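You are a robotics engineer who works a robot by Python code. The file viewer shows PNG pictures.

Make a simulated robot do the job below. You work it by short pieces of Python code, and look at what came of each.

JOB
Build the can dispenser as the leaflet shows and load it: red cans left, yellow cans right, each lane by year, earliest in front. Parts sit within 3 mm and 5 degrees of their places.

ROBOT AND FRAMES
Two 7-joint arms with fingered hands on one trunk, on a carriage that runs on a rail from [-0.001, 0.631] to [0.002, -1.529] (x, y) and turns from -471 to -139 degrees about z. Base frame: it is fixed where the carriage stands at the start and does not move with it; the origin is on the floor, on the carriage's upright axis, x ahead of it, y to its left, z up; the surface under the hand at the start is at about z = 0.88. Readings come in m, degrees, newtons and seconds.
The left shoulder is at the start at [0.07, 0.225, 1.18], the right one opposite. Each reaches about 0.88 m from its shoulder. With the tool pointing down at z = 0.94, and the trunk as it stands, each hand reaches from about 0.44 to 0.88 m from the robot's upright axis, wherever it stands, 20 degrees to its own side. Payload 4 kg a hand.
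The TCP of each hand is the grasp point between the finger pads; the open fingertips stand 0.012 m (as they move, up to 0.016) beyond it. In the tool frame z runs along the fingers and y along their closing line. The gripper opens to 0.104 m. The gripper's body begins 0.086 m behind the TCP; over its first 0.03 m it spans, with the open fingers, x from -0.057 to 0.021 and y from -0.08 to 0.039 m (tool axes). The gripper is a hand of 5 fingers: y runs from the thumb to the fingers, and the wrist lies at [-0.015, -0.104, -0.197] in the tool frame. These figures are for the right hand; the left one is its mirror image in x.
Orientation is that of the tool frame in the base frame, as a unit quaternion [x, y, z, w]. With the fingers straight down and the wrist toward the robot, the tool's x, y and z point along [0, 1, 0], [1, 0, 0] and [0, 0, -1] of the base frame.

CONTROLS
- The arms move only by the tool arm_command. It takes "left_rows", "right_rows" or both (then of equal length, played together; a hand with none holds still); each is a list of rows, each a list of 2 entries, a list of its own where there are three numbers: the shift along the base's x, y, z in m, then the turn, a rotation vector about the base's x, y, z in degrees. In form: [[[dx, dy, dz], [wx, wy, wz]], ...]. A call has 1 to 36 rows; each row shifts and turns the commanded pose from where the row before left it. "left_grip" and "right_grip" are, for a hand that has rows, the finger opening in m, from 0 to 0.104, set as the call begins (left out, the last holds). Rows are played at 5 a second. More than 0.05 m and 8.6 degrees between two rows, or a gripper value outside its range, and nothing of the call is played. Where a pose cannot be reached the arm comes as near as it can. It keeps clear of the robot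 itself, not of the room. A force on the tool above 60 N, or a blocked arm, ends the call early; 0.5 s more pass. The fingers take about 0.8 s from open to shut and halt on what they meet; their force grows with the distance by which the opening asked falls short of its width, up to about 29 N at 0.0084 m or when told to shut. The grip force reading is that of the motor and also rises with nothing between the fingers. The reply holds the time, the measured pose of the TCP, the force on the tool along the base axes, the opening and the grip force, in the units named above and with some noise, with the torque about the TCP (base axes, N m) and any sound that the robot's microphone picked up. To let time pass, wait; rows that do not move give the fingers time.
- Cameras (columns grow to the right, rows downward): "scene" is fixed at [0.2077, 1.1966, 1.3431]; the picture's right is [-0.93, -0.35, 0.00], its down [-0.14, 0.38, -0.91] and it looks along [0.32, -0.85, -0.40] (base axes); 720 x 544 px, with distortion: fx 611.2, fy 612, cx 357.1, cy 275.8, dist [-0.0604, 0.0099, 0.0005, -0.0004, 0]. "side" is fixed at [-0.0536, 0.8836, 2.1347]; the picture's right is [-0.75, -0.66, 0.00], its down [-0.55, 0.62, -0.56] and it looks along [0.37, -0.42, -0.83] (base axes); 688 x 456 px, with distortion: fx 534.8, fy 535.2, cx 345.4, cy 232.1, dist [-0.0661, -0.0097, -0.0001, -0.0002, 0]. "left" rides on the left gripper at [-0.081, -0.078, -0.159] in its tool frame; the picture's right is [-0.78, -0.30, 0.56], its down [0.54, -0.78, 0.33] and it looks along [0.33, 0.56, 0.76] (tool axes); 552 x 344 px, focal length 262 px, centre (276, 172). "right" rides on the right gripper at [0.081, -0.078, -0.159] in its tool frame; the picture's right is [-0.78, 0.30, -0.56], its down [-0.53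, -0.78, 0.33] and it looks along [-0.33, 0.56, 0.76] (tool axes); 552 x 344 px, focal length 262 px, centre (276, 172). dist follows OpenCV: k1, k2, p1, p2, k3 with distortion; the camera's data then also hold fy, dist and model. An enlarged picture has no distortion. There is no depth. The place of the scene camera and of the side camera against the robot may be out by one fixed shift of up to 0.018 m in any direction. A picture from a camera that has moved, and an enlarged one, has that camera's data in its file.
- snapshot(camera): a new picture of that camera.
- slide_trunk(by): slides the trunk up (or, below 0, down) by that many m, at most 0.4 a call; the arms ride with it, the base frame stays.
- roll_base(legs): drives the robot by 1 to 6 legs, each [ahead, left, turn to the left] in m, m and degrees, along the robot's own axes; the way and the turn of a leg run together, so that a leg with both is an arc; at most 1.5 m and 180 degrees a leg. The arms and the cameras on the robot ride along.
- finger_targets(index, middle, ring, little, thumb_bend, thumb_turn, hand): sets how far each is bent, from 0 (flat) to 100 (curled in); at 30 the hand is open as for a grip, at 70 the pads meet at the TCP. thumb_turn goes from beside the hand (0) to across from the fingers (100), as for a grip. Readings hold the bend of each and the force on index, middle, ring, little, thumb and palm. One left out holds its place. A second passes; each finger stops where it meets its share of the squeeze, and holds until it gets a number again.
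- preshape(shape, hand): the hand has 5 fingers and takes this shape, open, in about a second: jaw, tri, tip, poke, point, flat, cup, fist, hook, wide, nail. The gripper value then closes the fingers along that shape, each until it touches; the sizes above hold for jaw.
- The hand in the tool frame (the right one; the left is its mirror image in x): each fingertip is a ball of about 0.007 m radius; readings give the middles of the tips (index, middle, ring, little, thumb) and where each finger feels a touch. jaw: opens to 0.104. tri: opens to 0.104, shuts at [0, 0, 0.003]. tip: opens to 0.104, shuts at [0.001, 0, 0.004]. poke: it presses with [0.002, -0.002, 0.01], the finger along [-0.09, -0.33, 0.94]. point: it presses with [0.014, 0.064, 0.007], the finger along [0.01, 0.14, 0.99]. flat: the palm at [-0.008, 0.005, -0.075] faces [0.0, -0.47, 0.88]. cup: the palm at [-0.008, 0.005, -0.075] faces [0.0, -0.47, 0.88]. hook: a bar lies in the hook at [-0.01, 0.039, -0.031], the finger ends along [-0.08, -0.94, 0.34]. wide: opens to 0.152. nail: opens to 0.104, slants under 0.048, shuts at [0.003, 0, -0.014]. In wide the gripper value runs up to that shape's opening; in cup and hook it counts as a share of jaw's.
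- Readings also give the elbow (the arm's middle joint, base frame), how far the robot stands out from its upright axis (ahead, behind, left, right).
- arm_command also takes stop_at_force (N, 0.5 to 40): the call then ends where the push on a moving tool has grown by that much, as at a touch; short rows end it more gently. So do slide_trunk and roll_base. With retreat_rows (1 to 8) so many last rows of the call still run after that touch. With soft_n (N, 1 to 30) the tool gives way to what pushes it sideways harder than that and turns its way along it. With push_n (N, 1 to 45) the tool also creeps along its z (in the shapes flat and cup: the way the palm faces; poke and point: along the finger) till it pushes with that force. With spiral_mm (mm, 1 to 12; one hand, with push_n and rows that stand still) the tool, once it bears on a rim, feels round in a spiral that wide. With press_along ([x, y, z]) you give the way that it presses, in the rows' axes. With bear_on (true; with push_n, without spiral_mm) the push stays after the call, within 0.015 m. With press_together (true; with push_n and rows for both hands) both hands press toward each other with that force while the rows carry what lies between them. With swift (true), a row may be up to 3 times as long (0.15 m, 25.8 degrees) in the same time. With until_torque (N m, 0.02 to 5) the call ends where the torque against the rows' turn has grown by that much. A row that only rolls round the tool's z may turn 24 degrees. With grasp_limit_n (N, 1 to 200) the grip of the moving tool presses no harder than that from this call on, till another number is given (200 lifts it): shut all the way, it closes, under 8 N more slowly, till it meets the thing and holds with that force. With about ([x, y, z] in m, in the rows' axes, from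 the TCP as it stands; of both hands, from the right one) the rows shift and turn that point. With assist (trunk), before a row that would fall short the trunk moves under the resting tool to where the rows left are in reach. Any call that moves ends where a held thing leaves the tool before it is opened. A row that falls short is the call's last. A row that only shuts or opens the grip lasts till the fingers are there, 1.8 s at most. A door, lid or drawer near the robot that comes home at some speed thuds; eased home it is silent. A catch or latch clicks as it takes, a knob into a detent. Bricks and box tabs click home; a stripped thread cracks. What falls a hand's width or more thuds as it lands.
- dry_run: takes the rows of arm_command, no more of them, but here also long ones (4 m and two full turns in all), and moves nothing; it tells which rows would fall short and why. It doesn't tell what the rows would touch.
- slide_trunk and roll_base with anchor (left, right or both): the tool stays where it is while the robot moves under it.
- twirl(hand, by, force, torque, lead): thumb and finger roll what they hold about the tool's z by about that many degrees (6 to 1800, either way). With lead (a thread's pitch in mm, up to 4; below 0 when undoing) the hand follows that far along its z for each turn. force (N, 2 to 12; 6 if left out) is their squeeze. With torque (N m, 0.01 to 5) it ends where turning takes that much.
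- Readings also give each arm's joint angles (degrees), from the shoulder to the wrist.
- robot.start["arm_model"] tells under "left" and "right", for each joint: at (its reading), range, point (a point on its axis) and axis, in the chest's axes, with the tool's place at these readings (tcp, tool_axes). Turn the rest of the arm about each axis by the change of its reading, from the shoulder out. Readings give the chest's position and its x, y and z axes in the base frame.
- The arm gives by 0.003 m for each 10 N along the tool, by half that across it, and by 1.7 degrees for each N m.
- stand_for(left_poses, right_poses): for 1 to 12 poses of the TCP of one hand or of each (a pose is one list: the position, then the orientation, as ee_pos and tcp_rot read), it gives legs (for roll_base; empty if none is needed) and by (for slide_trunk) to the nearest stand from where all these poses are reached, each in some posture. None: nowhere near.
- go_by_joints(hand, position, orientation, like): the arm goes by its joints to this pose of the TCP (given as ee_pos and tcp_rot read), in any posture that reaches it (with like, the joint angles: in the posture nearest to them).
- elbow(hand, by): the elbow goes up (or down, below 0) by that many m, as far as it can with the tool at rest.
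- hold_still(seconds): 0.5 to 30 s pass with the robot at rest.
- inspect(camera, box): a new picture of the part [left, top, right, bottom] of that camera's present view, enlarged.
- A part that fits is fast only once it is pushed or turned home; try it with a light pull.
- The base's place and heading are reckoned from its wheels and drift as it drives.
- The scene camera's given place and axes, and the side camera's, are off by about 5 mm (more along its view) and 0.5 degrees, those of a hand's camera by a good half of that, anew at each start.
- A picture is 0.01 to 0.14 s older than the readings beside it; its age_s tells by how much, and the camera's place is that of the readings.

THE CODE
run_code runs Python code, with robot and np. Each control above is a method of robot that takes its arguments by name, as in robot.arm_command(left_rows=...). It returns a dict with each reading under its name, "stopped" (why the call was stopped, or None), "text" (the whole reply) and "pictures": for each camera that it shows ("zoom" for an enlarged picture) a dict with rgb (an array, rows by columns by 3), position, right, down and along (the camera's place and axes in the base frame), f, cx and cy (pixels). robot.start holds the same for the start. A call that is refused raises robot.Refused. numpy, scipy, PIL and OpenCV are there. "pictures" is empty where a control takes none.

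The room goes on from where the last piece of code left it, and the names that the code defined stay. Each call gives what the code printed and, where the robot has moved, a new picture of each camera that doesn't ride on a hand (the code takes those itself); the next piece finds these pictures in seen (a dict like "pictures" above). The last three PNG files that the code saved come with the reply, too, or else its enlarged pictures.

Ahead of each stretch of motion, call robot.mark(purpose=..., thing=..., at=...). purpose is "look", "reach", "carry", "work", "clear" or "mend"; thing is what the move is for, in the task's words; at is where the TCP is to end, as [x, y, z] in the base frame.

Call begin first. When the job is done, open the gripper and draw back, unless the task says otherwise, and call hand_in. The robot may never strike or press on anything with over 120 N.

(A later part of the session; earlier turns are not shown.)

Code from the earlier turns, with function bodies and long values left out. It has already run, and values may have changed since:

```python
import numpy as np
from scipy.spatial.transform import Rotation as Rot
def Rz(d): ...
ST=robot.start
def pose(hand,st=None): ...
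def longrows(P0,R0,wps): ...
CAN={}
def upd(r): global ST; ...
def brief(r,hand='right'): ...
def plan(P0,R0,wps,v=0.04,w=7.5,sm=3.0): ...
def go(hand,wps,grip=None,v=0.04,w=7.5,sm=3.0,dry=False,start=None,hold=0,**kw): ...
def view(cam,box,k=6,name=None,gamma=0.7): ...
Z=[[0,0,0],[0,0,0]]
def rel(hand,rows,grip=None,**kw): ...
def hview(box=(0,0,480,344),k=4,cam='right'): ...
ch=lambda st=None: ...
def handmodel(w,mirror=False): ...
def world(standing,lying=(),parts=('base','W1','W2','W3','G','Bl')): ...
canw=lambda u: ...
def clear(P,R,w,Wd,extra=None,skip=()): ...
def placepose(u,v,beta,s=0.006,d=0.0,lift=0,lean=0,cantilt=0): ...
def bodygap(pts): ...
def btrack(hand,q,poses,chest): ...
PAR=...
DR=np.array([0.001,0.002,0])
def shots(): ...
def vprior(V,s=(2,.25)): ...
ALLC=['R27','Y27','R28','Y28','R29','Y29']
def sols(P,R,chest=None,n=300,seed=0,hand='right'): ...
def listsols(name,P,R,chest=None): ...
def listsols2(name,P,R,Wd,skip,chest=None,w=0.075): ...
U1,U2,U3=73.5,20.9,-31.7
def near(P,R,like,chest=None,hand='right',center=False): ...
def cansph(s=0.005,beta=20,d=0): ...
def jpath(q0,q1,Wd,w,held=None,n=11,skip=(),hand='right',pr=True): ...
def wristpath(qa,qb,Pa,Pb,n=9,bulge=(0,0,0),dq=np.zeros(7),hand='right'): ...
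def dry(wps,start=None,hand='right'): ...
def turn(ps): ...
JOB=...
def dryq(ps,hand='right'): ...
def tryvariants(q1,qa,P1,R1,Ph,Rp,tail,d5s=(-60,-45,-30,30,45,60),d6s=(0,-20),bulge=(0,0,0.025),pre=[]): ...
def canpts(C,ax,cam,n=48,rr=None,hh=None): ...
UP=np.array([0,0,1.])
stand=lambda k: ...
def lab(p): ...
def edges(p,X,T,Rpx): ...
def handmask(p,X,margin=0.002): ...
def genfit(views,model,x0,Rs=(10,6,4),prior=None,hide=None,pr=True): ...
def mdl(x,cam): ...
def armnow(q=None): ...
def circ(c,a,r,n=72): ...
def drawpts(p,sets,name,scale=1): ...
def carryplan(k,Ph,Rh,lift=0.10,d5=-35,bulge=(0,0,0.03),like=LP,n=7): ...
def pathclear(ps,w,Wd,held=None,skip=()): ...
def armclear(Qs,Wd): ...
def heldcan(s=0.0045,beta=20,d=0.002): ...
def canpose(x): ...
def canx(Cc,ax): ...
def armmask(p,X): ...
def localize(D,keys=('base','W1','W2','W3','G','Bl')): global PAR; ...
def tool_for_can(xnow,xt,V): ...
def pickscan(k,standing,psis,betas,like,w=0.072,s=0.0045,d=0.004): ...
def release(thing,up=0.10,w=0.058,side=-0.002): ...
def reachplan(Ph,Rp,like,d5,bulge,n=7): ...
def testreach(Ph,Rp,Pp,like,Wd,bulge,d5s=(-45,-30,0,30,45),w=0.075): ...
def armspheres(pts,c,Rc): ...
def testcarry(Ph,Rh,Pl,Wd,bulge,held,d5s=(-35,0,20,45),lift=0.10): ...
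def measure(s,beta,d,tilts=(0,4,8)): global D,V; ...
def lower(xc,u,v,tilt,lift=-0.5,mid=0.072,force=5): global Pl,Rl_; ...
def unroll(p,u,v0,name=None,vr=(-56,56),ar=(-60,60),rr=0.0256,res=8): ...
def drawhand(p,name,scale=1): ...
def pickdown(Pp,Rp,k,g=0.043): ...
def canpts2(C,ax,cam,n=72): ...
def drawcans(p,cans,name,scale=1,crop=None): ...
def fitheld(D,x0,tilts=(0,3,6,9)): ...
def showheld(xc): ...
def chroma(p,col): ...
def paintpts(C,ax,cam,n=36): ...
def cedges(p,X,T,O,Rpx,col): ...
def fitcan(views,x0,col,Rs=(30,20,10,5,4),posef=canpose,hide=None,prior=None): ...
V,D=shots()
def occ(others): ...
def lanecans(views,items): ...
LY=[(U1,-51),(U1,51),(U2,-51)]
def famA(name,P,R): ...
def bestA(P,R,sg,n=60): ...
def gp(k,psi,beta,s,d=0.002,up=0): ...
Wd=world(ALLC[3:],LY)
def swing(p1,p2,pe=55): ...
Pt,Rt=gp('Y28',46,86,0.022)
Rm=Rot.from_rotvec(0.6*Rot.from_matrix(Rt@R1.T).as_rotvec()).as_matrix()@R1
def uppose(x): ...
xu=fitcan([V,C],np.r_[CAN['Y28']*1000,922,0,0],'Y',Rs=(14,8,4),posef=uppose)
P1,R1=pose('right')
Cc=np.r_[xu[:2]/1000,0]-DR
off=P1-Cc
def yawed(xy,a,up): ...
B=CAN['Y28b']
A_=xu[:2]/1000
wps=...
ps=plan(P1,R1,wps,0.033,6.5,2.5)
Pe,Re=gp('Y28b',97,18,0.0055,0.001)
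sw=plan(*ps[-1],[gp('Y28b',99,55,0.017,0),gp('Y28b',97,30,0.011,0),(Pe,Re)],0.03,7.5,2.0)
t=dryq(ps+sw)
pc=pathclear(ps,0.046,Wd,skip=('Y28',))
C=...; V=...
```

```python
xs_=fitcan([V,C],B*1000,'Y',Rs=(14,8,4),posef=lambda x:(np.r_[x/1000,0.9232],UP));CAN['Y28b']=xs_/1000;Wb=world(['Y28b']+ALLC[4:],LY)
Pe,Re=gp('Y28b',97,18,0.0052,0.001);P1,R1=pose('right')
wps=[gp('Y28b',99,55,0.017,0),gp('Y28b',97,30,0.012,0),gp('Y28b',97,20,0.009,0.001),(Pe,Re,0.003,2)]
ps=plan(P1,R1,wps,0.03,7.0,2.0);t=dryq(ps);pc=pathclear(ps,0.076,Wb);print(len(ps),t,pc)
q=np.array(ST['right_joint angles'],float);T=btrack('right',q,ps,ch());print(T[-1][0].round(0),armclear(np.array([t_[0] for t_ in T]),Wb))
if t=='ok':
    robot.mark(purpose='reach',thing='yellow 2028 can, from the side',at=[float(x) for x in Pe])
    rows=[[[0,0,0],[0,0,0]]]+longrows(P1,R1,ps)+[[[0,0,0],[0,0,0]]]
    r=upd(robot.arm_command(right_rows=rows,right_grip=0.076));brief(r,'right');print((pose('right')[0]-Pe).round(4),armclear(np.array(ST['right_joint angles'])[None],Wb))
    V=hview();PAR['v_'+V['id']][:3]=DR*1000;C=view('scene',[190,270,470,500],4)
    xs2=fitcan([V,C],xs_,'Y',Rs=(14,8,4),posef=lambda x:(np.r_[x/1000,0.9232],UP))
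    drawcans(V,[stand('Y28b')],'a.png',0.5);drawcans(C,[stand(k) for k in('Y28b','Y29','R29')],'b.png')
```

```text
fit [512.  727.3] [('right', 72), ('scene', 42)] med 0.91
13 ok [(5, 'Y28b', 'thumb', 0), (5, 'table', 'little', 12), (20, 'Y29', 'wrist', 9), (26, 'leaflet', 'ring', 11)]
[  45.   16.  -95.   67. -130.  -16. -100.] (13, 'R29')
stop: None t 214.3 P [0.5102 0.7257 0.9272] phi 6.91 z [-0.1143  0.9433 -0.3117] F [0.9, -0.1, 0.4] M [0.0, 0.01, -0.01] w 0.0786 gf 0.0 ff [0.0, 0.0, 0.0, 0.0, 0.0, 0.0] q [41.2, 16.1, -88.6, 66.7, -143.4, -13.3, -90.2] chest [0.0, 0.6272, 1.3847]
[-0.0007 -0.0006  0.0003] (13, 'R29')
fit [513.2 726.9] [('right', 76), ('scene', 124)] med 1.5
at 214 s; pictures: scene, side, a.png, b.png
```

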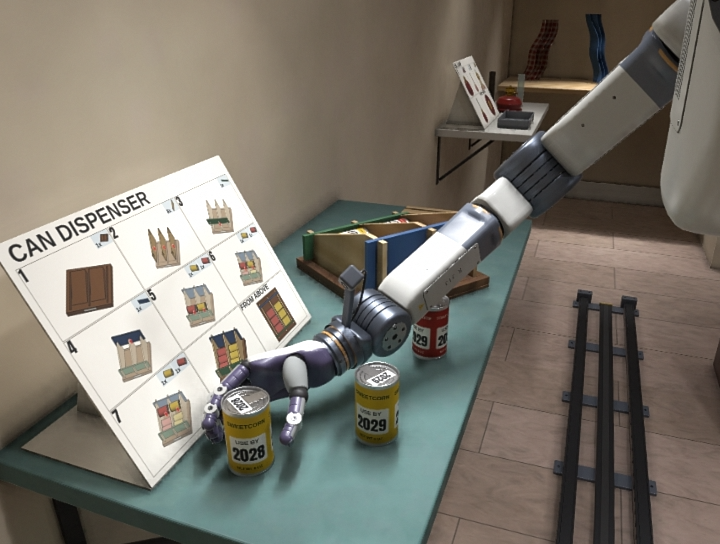

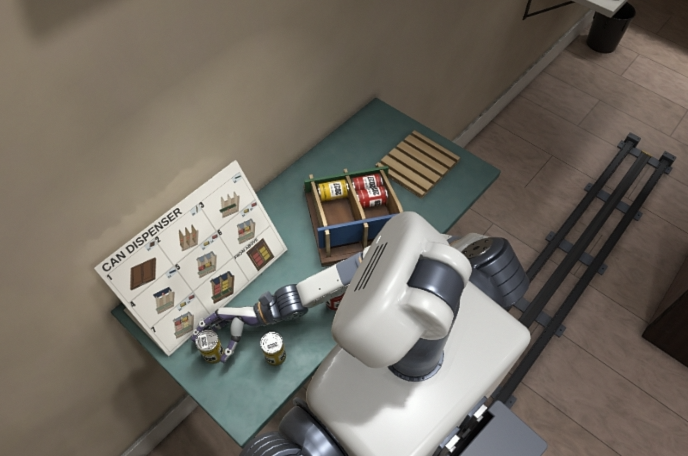

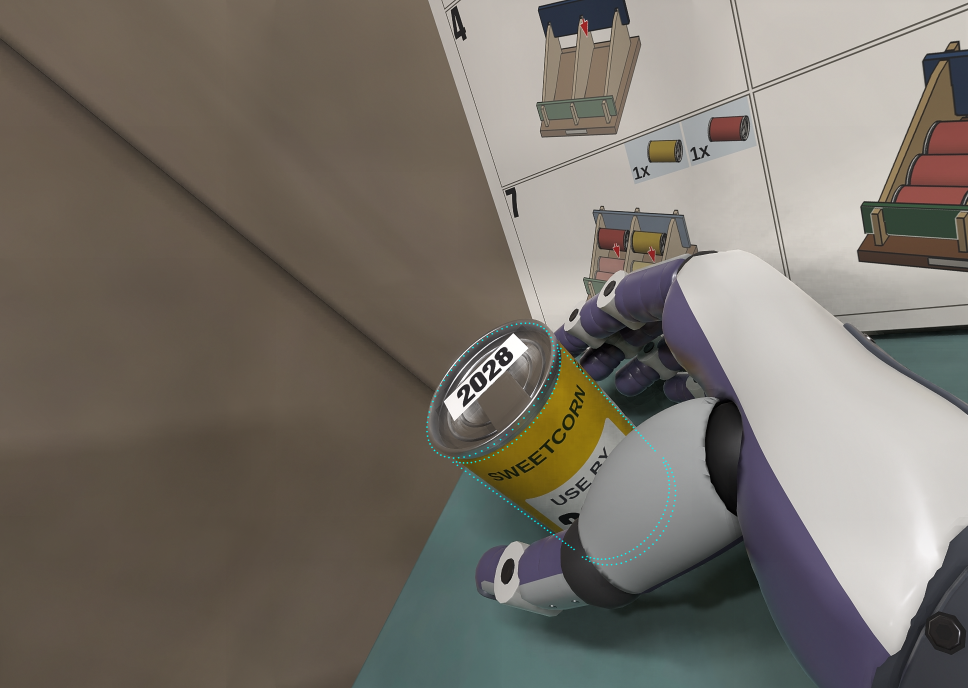

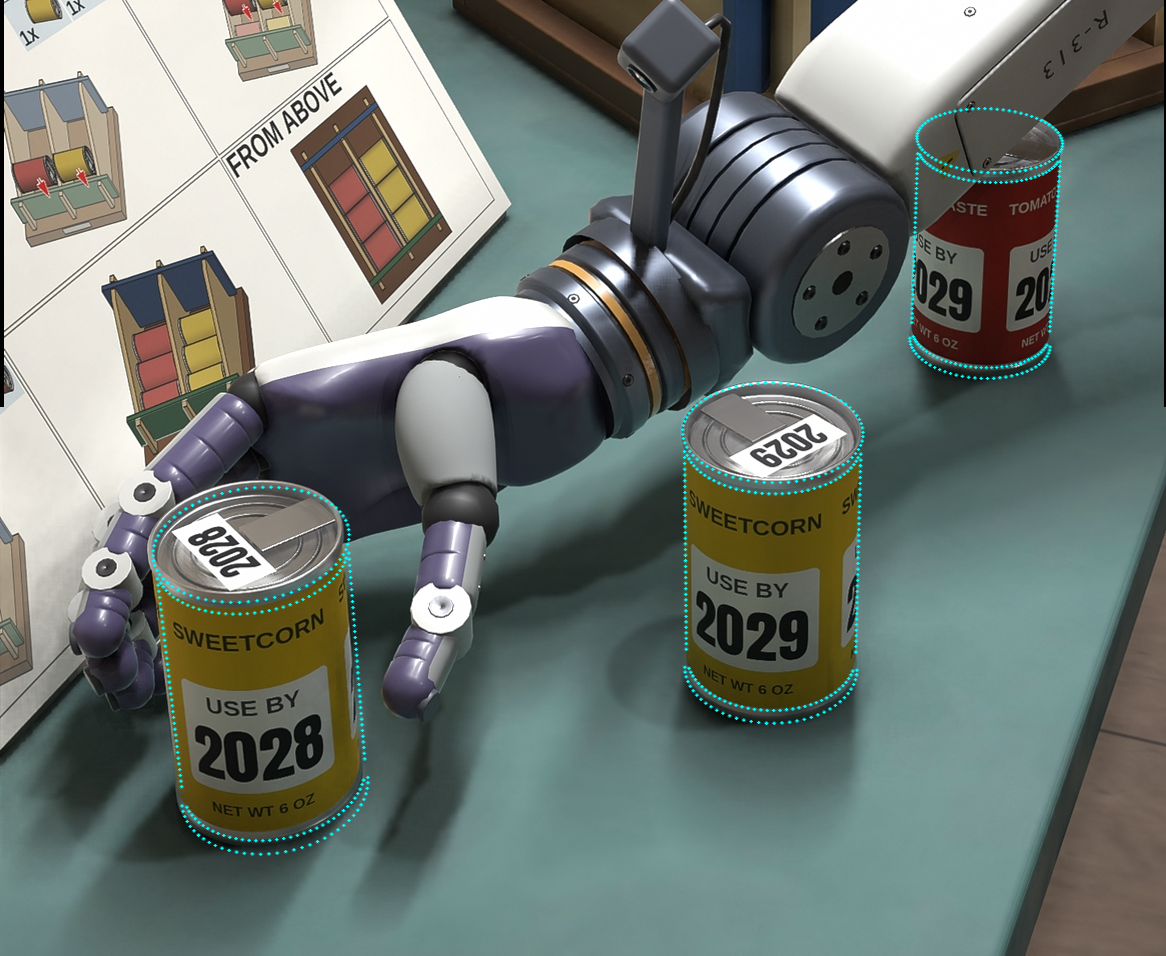

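```python
r=rel('right',[Z,Z],grip=0.040);print(np.array(ST['right_fingertips']).round(4))
Pl,Rl_=placepose(-10,51.3,20.5,0.004,0.0,lift=1);Pl=Pl-DR;Ph=Pl+[0,0,0.095];Wd=world(ALLC[4:],LY)
testcarry(Ph,Rl_,Pl,Wd,(0.02,0,0.08),cansph(0.004,24,0.0),d5s=(-15,0,15,30),lift=0.085)
```

```text
stop: None t 215.6 P [0.5097 0.7259 0.9273] phi 6.78 z [-0.1127  0.9435 -0.3116] F [0.4, 0.1, -0.5] M [-0.02, -0.01, -0.03] w 0.0431 gf 22.1 ff [12.2, 7.6, 4.1, 0.1, 24.0, 0.0] q [41.2, 16.1, -88.5, 66.7, -143.6, -13.2, -90.2] chest [-0.0002, 0.6272, 1.3847]
[[ 0.0055  0.029   0.0038]
 [-0.0105  0.03    0.004 ]
 [-0.0282  0.0294 -0.0003]
 [-0.0414  0.0274 -0.0117]
 [ 0.0004 -0.0307  0.0029]]
-15 108 [(22, 'ok'), (25, 'ok')] [(17, 'W2', 'held', 20), (19, 'W1', 'held', 20), (40, 'Bl', 'held', 13), (55, 'can2', 'held', 20)] (73, 'R29')
0 108 [(22, 'ok'), (25, 'ok')] [(17, 'W2', 'held', 20), (19, 'W1', 'held', 20), (42, 'Bl', 'held', 13), (55, 'can2', 'held', 20)] (73, 'R29')
15 110 [(22, 'ok'), (25, 'ok')] [(17, 'W2', 'held', 20), (19, 'W1', 'held', 19), (43, 'Bl', 'held', 13), (55, 'can2', 'held', 20)] (73, 'R29')
30 115 [(23, 'ok'), (26, 'ok')] [(17, 'W2', 'held', 21), (19, 'W1', 'held', 20), (43, 'Bl', 'held', 13), (55, 'can2', 'held', 21)] (73, 'R29')
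at 216 s; pictures: scene, side
```

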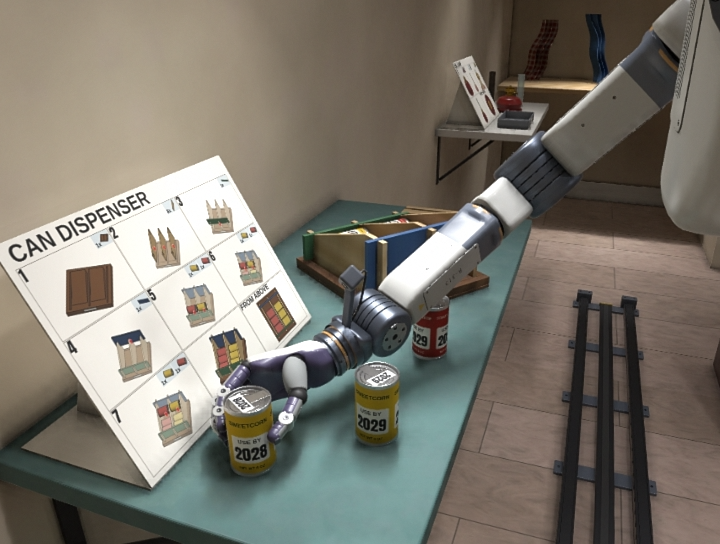

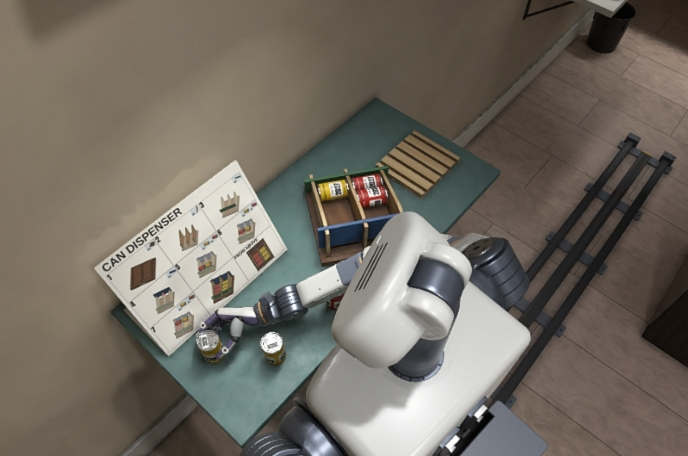

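```python
def meascan(s,beta,d,col):
    global V,D
    V,D=shots();localize(D);x0=canx(*heldcan(s,beta,d));print('nominal',x0.round(1))
    xc=fitcan([V,D['scene'],D['side']],x0+[0,0,0,0,6],col);showheld(xc);return xc
wps,Qs=carryplan(None,Ph,Rl_,lift=0.085,d5=8,bulge=(0.02,0,0.08))
ps=plan(*pose('right'),wps,0.036,6.8,3.0);t=dryq(ps+[(Pl,Rl_)]);pc=pathclear(ps[4:],0.046,Wd,cansph(0.004,24,0.0),('table',));print(len(ps),t,pc)
if t=='ok' and pc[0][0]>14:
    robot.mark(purpose='carry',thing='yellow 2028 can to the right lane',at=[float(x) for x in Pl])
    r=go('right',wps,v=0.036,w=6.8,hold=1)
    xc=meascan(0.004,18,0.0,'Y')
```

```text
23 ok [(17, 'W2', 'held', 18), (19, 'W1', 'held', 18), (43, 'Bl', 'held', 12), (55, 'can2', 'held', 18)]
stop: None t 220.5 P [0.5474 0.2282 1.0345] phi -35.72 z [-0.2015 -0.2803 -0.9385] F [0.3, -0.6, -1.6] M [-0.01, -0.01, 0.01] w 0.0438 gf 12.4 ff [5.6, 4.7, 1.0, 0.1, 11.6, 0.0] q [89.2, 45.1, -117.0, 94.4, -133.5, 79.0, -92.0] chest [-0.0006, 0.6259, 1.387]
right:975pts med 0.73
v_V86 [ 1.21  2.52 -2.11  0.    0.19 -0.02] +- [0.22 0.11 0.18 0.04 0.04 0.04]
nominal [ -8.5  52.4 133.4   0.4  -2.2]
fit [ -9.8  51.8 134.2  -0.9   2.8] [('right', 72), ('scene', 108), ('side', 52)] med 0.5
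at 221 s; pictures: scene, side, a.png, b.png, c.png
```

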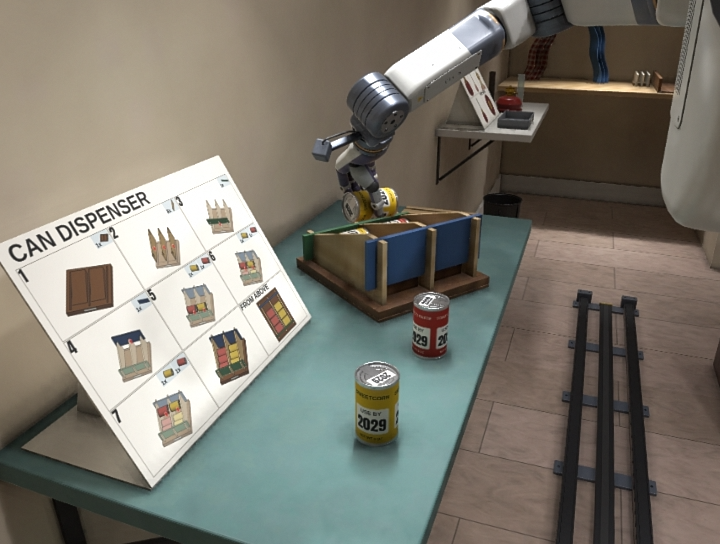

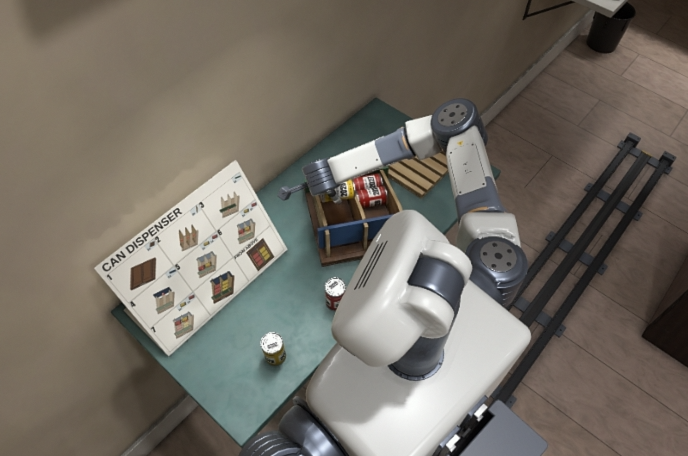

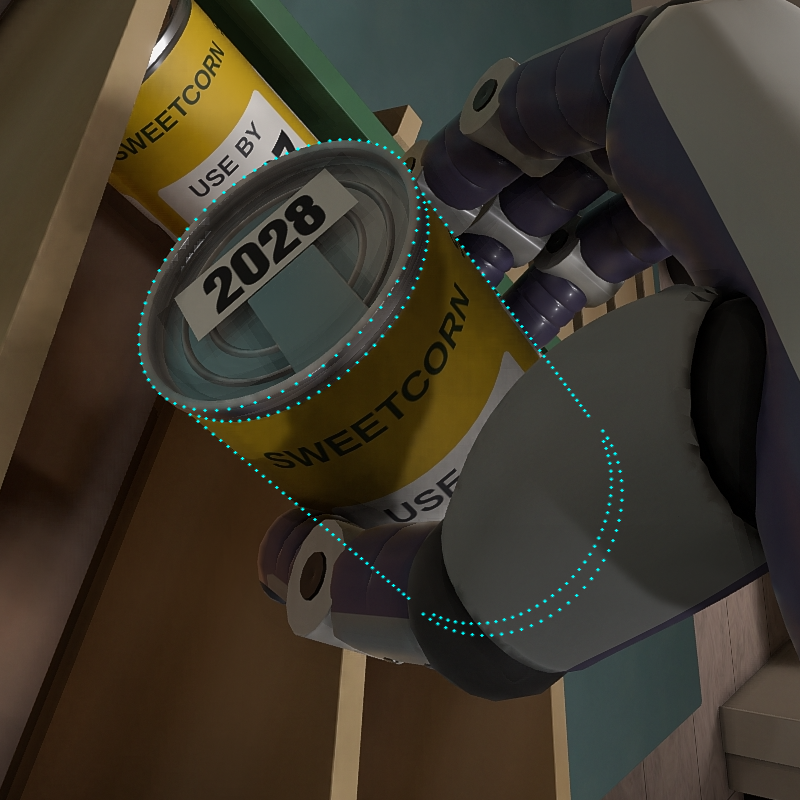

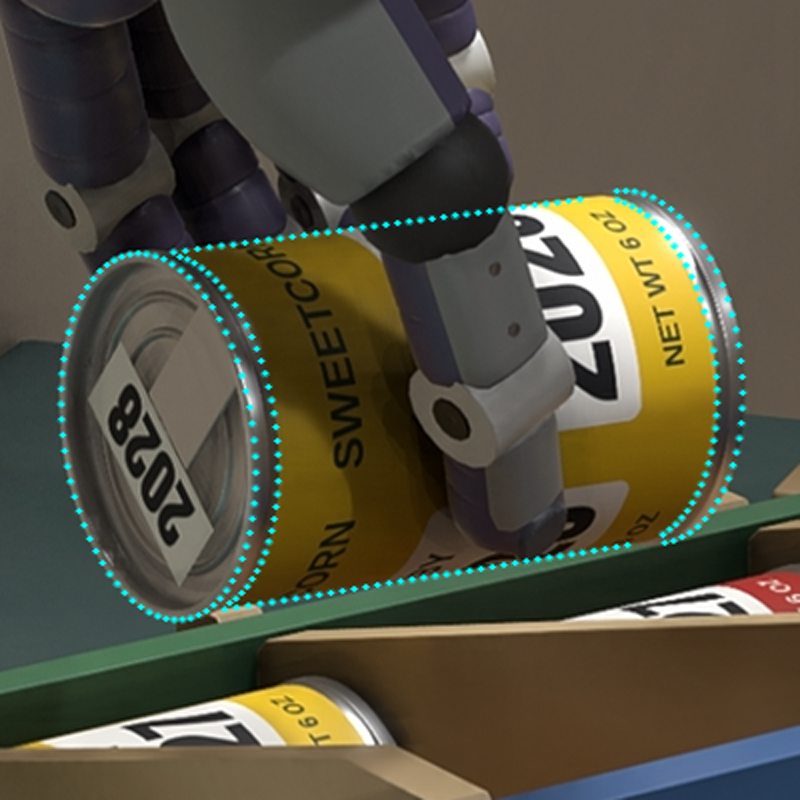

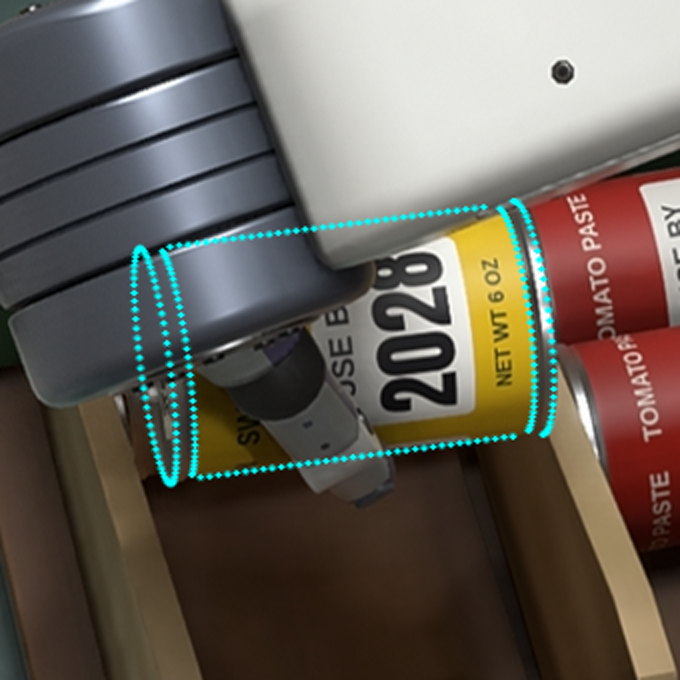

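```python
opts=[]
for tilt in(2.8,3.5,4.2,5):
    xt=np.array([-11,51.3,canw(-11)+42*np.sin(np.radians(tilt))+0.5,0,tilt]);Pl,Rl_,Pw,Rw=tool_for_can(xc,xt,V);c=clear(Pw,Rw,0.058,Wd)[:3];opts.append((tilt,c[0][0]));print(tilt,c)
tl=next((t for t,c in opts if c>=4.3),4.2);tl=min(tl,4.2);print('tilt',tl)
r,xt=lower(xc,-11,51.3,tl,lift=0.3,mid=0.085)
S=view('side',[295,150,430,272],6);C=view('scene',[290,150,510,315],6)
drawcans(S,[canpose(xt)],'a.png');drawcans(C,[canpose(xt)],'b.png',0.8)
```

```text
2.8 [(3.3, 'W1', 'thumb'), (8.9, 'can1', 'middle'), (9.6, 'W2', 'little')]
3.5 [(4.4, 'W1', 'thumb'), (9.2, 'can1', 'middle'), (9.3, 'W2', 'little')]
4.2 [(5.4, 'W1', 'thumb'), (9.0, 'W2', 'little'), (9.5, 'can1', 'middle')]
5 [(6.6, 'W1', 'thumb'), (8.7, 'W2', 'little'), (9.8, 'can1', 'middle')]
tilt 3.5
ok
stop: None t 225.1 P [0.5463 0.2278 0.9432] phi -35.21 z [-0.1908 -0.2785 -0.9413] F [0.6, 0.3, -1.9] M [0.03, -0.06, 0.05] w 0.0438 gf 13.3 ff [6.0, 5.5, 1.4, 0.0, 13.6, 0.1] q [78.9, 40.4, -118.9, 85.2, -139.8, 71.3, -86.3] chest [-0.0008, 0.6259, 1.3871]
[ 0.0002 -0.0008  0.0011]
at 225 s; pictures: scene, side, a.png, b.png
```

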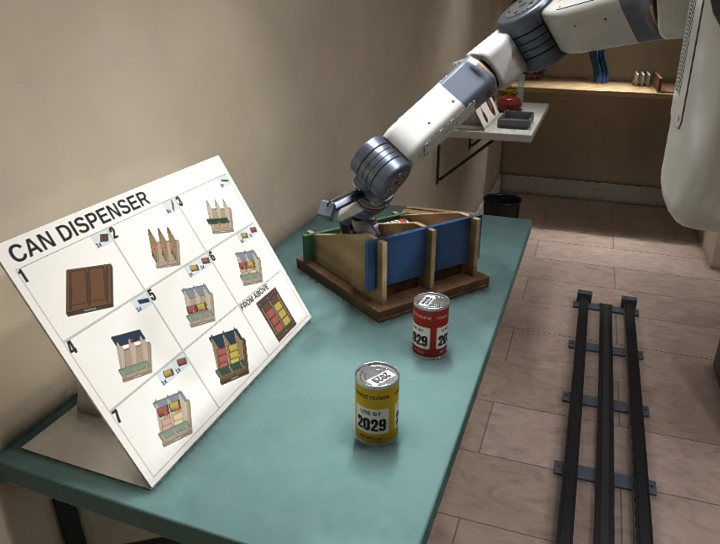

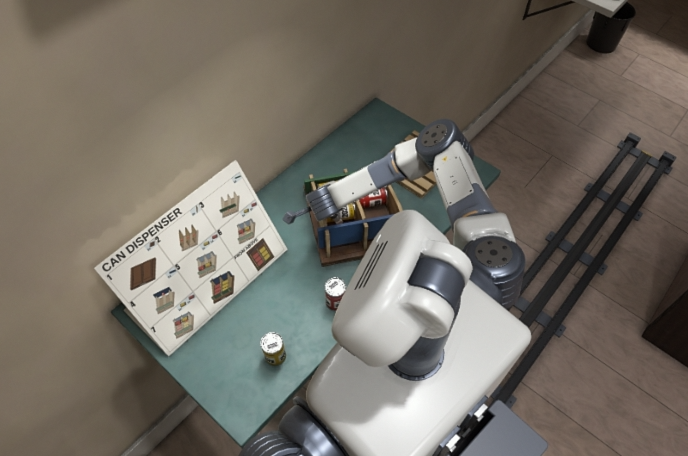

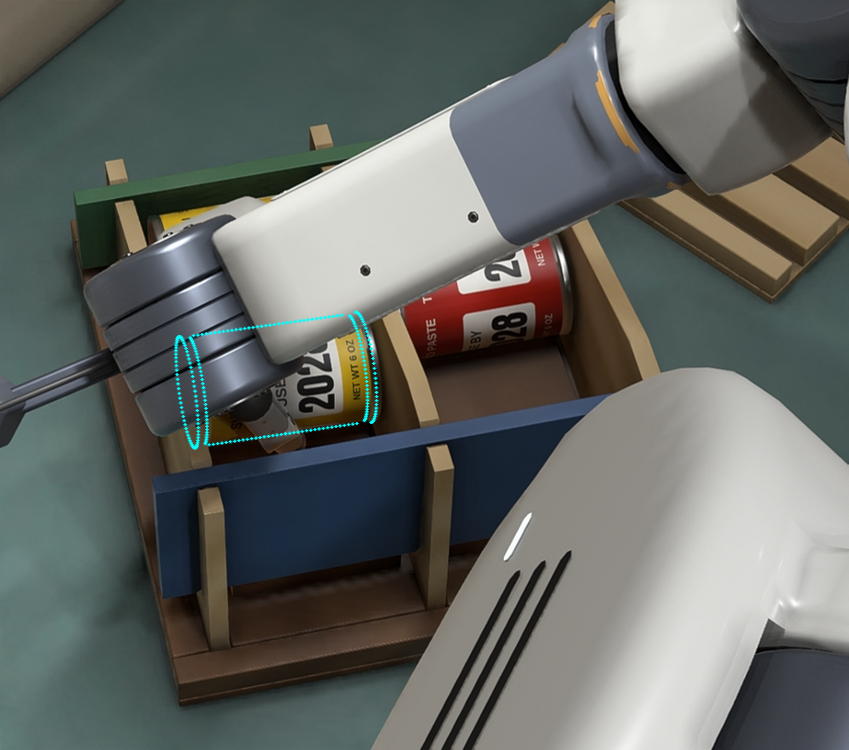

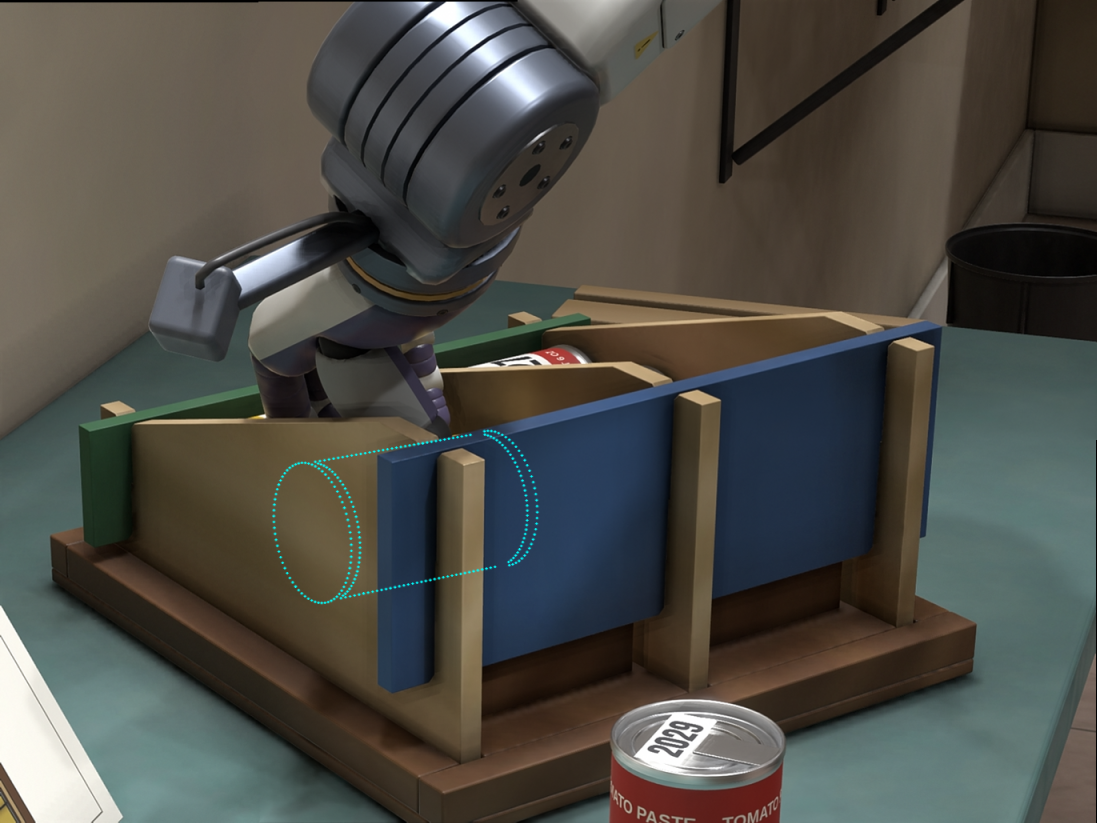

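```python
r=release('yellow 2028 can',up=0.11,w=0.058,side=0.001)
V,D=shots();localize(D);S=D['side']
items={'R27':(U1,-50.7),'Y27':(U1,51.3),'R28':(U2,-50.7),'Y28':(U2,51.3)}
o=lanecans([V,S],items)
cs=[canpose([x[0],x[1],canw(x[0]),x[2],0]) for x in o.values()]
drawcans(S,cs,'a.png');drawcans(V,cs,'b.png',0.6)
```

```text
stop: None t 227.4 P [0.5454 0.2298 1.0531] phi -35.19 z [-0.1899 -0.2802 -0.941 ] F [-0.6, 0.2, -0.5] M [0.04, 0.06, -0.04] w 0.0591 gf 0.1 ff [0.0, 0.1, 0.0, 0.0, 0.0, 0.0] q [91.6, 46.4, -117.2, 96.8, -132.7, 79.8, -92.6] chest [-0.0005, 0.6262, 1.3862]
[]
right:1194pts med 0.61
v_V87 [ 1.18  0.92 -0.9   0.    0.08 -0.17] +- [0.2  0.11 0.16 0.03 0.04 0.03]
R27 fit [ 74.7 -52.8  -0. ] [('right', 71), ('side', 53)] med 0.49
Y27 fit [73.9 48.2 -0.1] [('right', 82), ('side', 15)] med 0.5
R28 fit [ 22.4 -52.8  -0.4] [('right', 14), ('side', 80)] med 0.49
Y28 fit [21.5 49.9 -0.8] [('right', 53), ('side', 85)] med 0.51
at 227 s; pictures: scene, side, a.png, b.png
```

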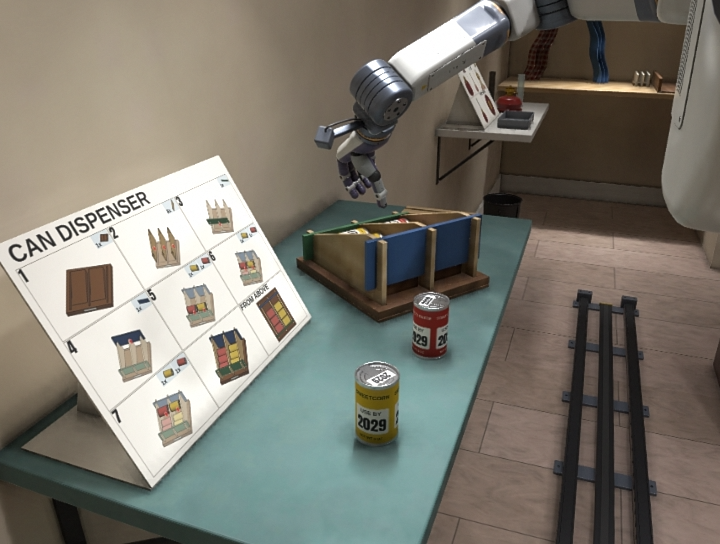

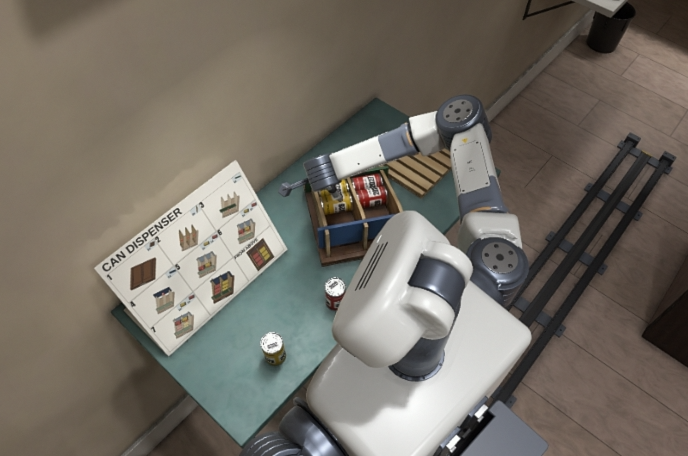

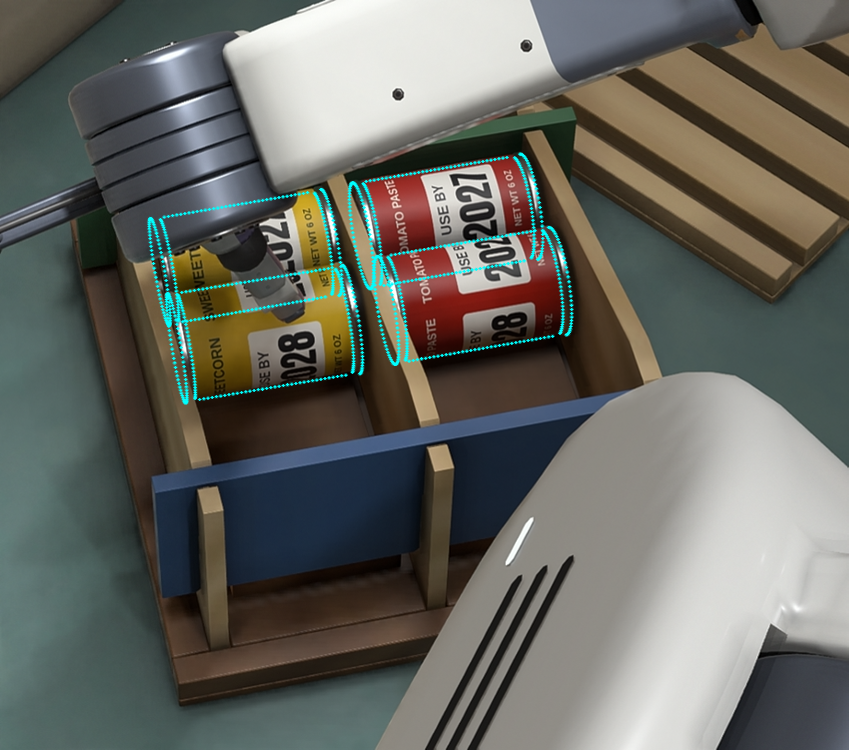

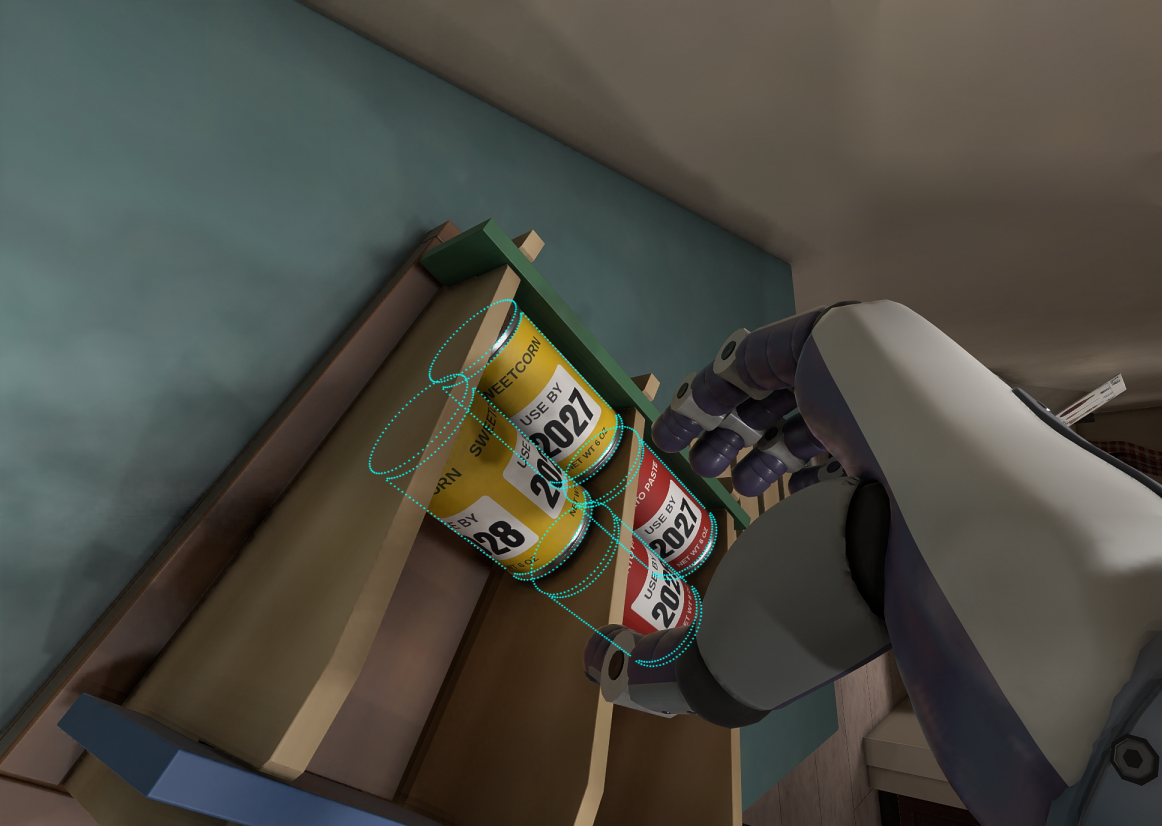

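```python
LY=[(74.5,-52.5),(74,48.5),(22,-52.7),(21.5,49.9)];Wd=world([],LY)
def clr_all(P,R,w,Wd):
    Sp,N=handmodel(w);X=Sp[:,:3]@R.T+P;return {k:float((f(X)-Sp[:,3]).min()*1000) for k,f in Wd.items() if k in('W1','W2','W3','Bl','can2','can3','base')}
res=[]
for lean in(-12,-8,-4,0,4,8):
    for lift in(3,6,9,12,15,18):
        best=None
        for u in np.arange(-54,-34,1.0):
            P,R=placepose(u,-50.7,23.3,0.004,0.0,lift=lift,lean=lean,cantilt=3.5);P=P+R[:,1]*0.0012
            c=clr_all(P,R,0.055,Wd);m=min(c['can2']-1.5,c['Bl'])
            if best is None or m>best[0]: best=(m,u,c)
        print(lean,lift,round(best[0],1),best[1],{k:round(v,1) for k,v in best[2].items() if k in('W2','W3','Bl','can2')})
```

```text
-12 3 -3.2 -44.0 {'can2': -0.9, 'W2': -0.9, 'W3': 7.5, 'Bl': -3.2}
-12 6 -2.2 -43.0 {'can2': -0.6, 'W2': 0.7, 'W3': 7.5, 'Bl': -2.2}
-12 9 -1.5 -42.0 {'can2': 0.0, 'W2': 2.6, 'W3': 7.5, 'Bl': -1.2}
-12 12 -0.7 -41.0 {'can2': 0.8, 'W2': 3.4, 'W3': 7.5, 'Bl': -0.2}
-12 15 0.4 -40.0 {'can2': 1.9, 'W2': 4.2, 'W3': 7.6, 'Bl': 0.8}
-12 18 1.7 -39.0 {'can2': 3.2, 'W2': 5.4, 'W3': 8.2, 'Bl': 1.8}
-8 3 -2.2 -45.0 {'can2': -0.7, 'W2': 0.9, 'W3': 7.7, 'Bl': -1.7}
-8 6 -1.7 -45.0 {'can2': 0.3, 'W2': 2.8, 'W3': 7.7, 'Bl': -1.7}
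-8 9 -0.9 -44.0 {'can2': 0.6, 'W2': 3.7, 'W3': 7.7, 'Bl': -0.7}
-8 12 -0.3 -43.0 {'can2': 1.2, 'W2': 4.5, 'W3': 7.7, 'Bl': 0.3}
-8 15 0.5 -42.0 {'can2': 2.0, 'W2': 5.7, 'W3': 7.7, 'Bl': 1.3}
-8 18 1.6 -41.0 {'can2': 3.1, 'W2': 7.3, 'W3': 7.9, 'Bl': 2.2}
-4 3 -1.0 -47.0 {'can2': 0.8, 'W2': 2.7, 'W3': 7.8, 'Bl': -1.0}
-4 6 -0.9 -46.0 {'can2': 0.6, 'W2': 3.8, 'W3': 7.8, 'Bl': -0.0}
-4 9 -0.0 -46.0 {'can2': 1.6, 'W2': 4.7, 'W3': 7.8, 'Bl': -0.0}
-4 12 0.4 -45.0 {'can2': 1.9, 'W2': 5.9, 'W3': 7.8, 'Bl': 1.0}
-4 15 1.0 -44.0 {'can2': 2.5, 'W2': 7.4, 'W3': 7.8, 'Bl': 1.9}
-4 18 1.9 -44.0 {'can2': 4.2, 'W2': 9.2, 'W3': 7.8, 'Bl': 1.9}
0 3 -1.1 -50.0 {'can2': 0.7, 'W2': 3.9, 'W3': 8.0, 'Bl': -1.1}
0 6 -0.1 -49.0 {'can2': 2.1, 'W2': 4.7, 'W3': 8.0, 'Bl': -0.1}
0 9 0.9 -48.0 {'can2': 3.0, 'W2': 5.9, 'W3': 8.0, 'Bl': 0.9}
0 12 1.6 -47.0 {'can2': 3.1, 'W2': 7.4, 'W3': 8.0, 'Bl': 1.9}
0 15 1.9 -46.0 {'can2': 3.4, 'W2': 9.1, 'W3': 8.0, 'Bl': 2.8}
0 18 2.8 -46.0 {'can2': 4.9, 'W2': 10.4, 'W3': 8.0, 'Bl': 2.8}
4 3 -1.0 -53.0 {'can2': 0.5, 'W2': 4.7, 'W3': 8.1, 'Bl': -1.0}
4 6 -0.0 -52.0 {'can2': 1.5, 'W2': 5.8, 'W3': 8.1, 'Bl': -0.0}
4 9 1.0 -51.0 {'can2': 2.8, 'W2': 7.2, 'W3': 8.1, 'Bl': 1.0}
4 12 2.1 -49.0 {'can2': 3.6, 'W2': 8.8, 'W3': 8.1, 'Bl': 3.0}
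4 15 3.2 -48.0 {'can2': 4.7, 'W2': 10.4, 'W3': 8.1, 'Bl': 3.9}
4 18 3.9 -48.0 {'can2': 6.0, 'W2': 11.4, 'W3': 8.1, 'Bl': 3.9}
8 3 -2.5 -54.0 {'can2': -1.0, 'W2': 5.4, 'W3': 8.3, 'Bl': 0.8}
8 6 -0.8 -54.0 {'can2': 0.7, 'W2': 6.6, 'W3': 8.3, 'Bl': 0.8}
8 9 0.8 -54.0 {'can2': 2.5, 'W2': 8.2, 'W3': 8.3, 'Bl': 0.8}
8 12 1.8 -53.0 {'can2': 3.8, 'W2': 8.9, 'W3': 8.3, 'Bl': 1.8}
8 15 2.9 -51.0 {'can2': 4.4, 'W2': 9.7, 'W3': 8.3, 'Bl': 3.8}
8 18 4.6 -50.0 {'can2': 6.1, 'W2': 10.8, 'W3': 8.3, 'Bl': 4.8}
at 227 s; pictures: none, as the robot has not moved
```

```python
Wd=world(ALLC[4:],LY)
for psi in(60,70,80):
    Pp,Rp=gp('R29',psi,18,0.0052,0.001);Ph=Pp+[0,0,0.10];print(psi,clear(Pp+DR,Rp,0.076,Wd,skip=('R29',))[:3])
    testreach(Ph,Rp,Pp,JOB['R29'][5],Wd,(0.01,0.05,0.045),d5s=(-30,0,30))
```

```text
60 [(5.4, 'table', 'little'), (47.9, 'base', 'ring'), (61.6, 'W1', 'middle')]
-30 112 [(19, 'ok'), (22, 'ok')] [(31, 'R29', 'little', 21), (31, 'W1', 'little', 15), (37, 'Bl', 'little', 14), (58, 'W2', 'palm', 17)] (124, 'W3')
0 112 [(19, 'ok'), (22, 'ok')] [(31, 'R29', 'little', 21), (32, 'W1', 'little', 15), (37, 'Bl', 'little', 14), (59, 'W2', 'palm', 17)] (140, 'W3')
30 119 [(20, 'ok'), (23, 'ok')] [(31, 'R29', 'little', 22), (33, 'W1', 'little', 16), (37, 'Bl', 'little', 15), (59, 'W2', 'thumb', 0)] (154, 'W3')
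70 [(5.4, 'table', 'little'), (42.0, 'base', 'ring'), (55.0, 'W1', 'middle')]
-30 104 [(18, 'ok'), (21, 'ok')] [(31, 'R29', 'little', 20), (32, 'W1', 'little', 15), (39, 'Bl', 'little', 13), (58, 'W2', 'palm', 17)] (126, 'W3')
0 105 [(18, 'ok'), (21, 'ok')] [(31, 'R29', 'little', 20), (32, 'W1', 'little', 15), (38, 'Bl', 'little', 14), (59, 'W2', 'palm', 17)] (135, 'W3')
30 113 [(19, 'ok'), (22, 'ok')] [(31, 'R29', 'little', 21), (32, 'W1', 'little', 16), (37, 'Bl', 'little', 15), (59, 'W2', 'thumb', 0)] (144, 'W3')
80 [(5.4, 'table', 'little'), (38.0, 'base', 'ring'), (51.5, 'W1', 'ring')]
-30 100 [(17, 'ok'), (20, 'ok')] [(31, 'R29', 'little', 19), (33, 'W1', 'little', 14), (40, 'Bl', 'little', 13), (57, 'W2', 'palm', 16)] (122, 'W3')
0 99 [(17, 'ok'), (20, 'ok')] [(31, 'R29', 'little', 19), (33, 'W1', 'little', 14), (39, 'Bl', 'little', 13), (57, 'W2', 'palm', 16)] (122, 'W3')
30 106 [(18, '(row 19: joint 7 at its end (1 is at the shoulde'), (21, '(row 20: joint 7 at its end (1 is at the shoulde')] [(31, 'R29', 'little', 20), (33, 'W1', 'little', 16), (38, 'Bl', 'little', 14), (58, 'W2', 'palm', 17)] (122, 'W3')
at 227 s; pictures: scene, side
```

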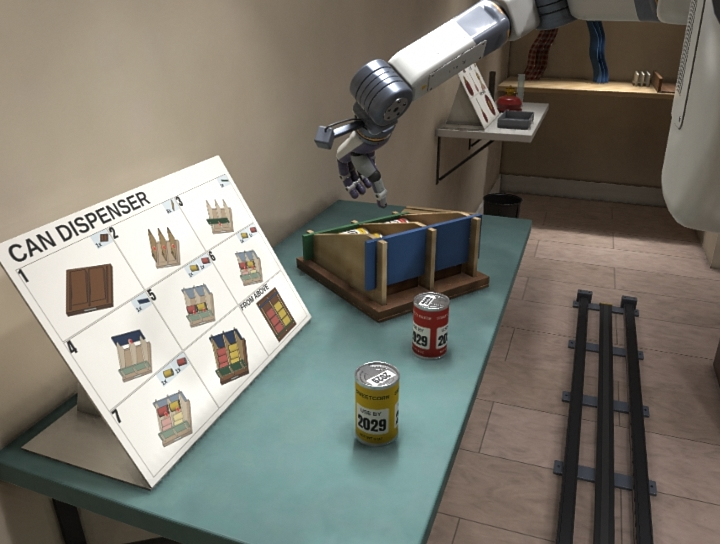

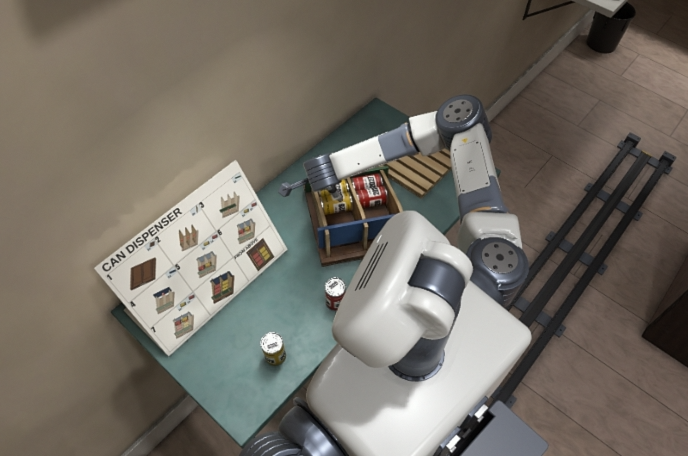

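```python
Pp,Rp=gp('R29',70,18,0.0055,0.001);Ph=Pp+[0,0,0.10]
wps,Qs=reachplan(Ph,Rp,JOB['R29'][5],-15,(0.01,0.05,0.045));wps=wps+[(Pp+[0,0,0.02],Rp,0.017),(Pp,Rp,0.008)]
ps=plan(*pose('right'),wps,0.04,7.0,3.0);pc=pathclear(ps,0.076,Wd,skip=('table',));t=dryq(ps);print(len(ps),pc,t)
if t=='ok' and pc[0][0]>7:
    robot.mark(purpose='reach',thing='red 2029 can',at=[float(x) for x in Pp])
    r=go('right',wps,grip=0.076,w=7.0,hold=1);dP=pose('right')[0]-Pp;print(dP.round(4))
    V=hview();PAR['v_'+V['id']][:3]=DR*1000;C=view('scene',[370,250,520,380],6)
    xs2=fitcan([V,C],CAN['R29']*1000,'R',Rs=(14,8,4),posef=lambda x:(np.r_[x/1000,0.9232],UP))
    drawcans(V,[stand('R29')],'a.png',0.5);drawcans(C,[stand('R29')],'b.png')
```

```text
26 [(10, 'R29', 'thumb', 20), (32, 'W1', 'little', 13), (38, 'Bl', 'little', 12), (42, 'base', 'ring', 24)] ok
stop: None t 233.4 P [0.3833 0.4172 0.9283] phi -19.54 z [ 0.3177  0.8968 -0.3081] F [-0.1, 0.0, 0.2] M [0.01, 0.0, 0.0] w 0.0773 gf 0.1 ff [0.0, 0.0, 0.1, 0.0, 0.0, 0.0] q [-7.3, 54.2, -46.5, 98.3, -134.7, -21.5, -110.0] chest [-0.001, 0.6261, 1.3837]
[ 0.0007 -0.001   0.0011]
fit [383.3 418.3] [('right', 61), ('scene', 70)] med 0.9
at 233 s; pictures: scene, side, a.png, b.png
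```

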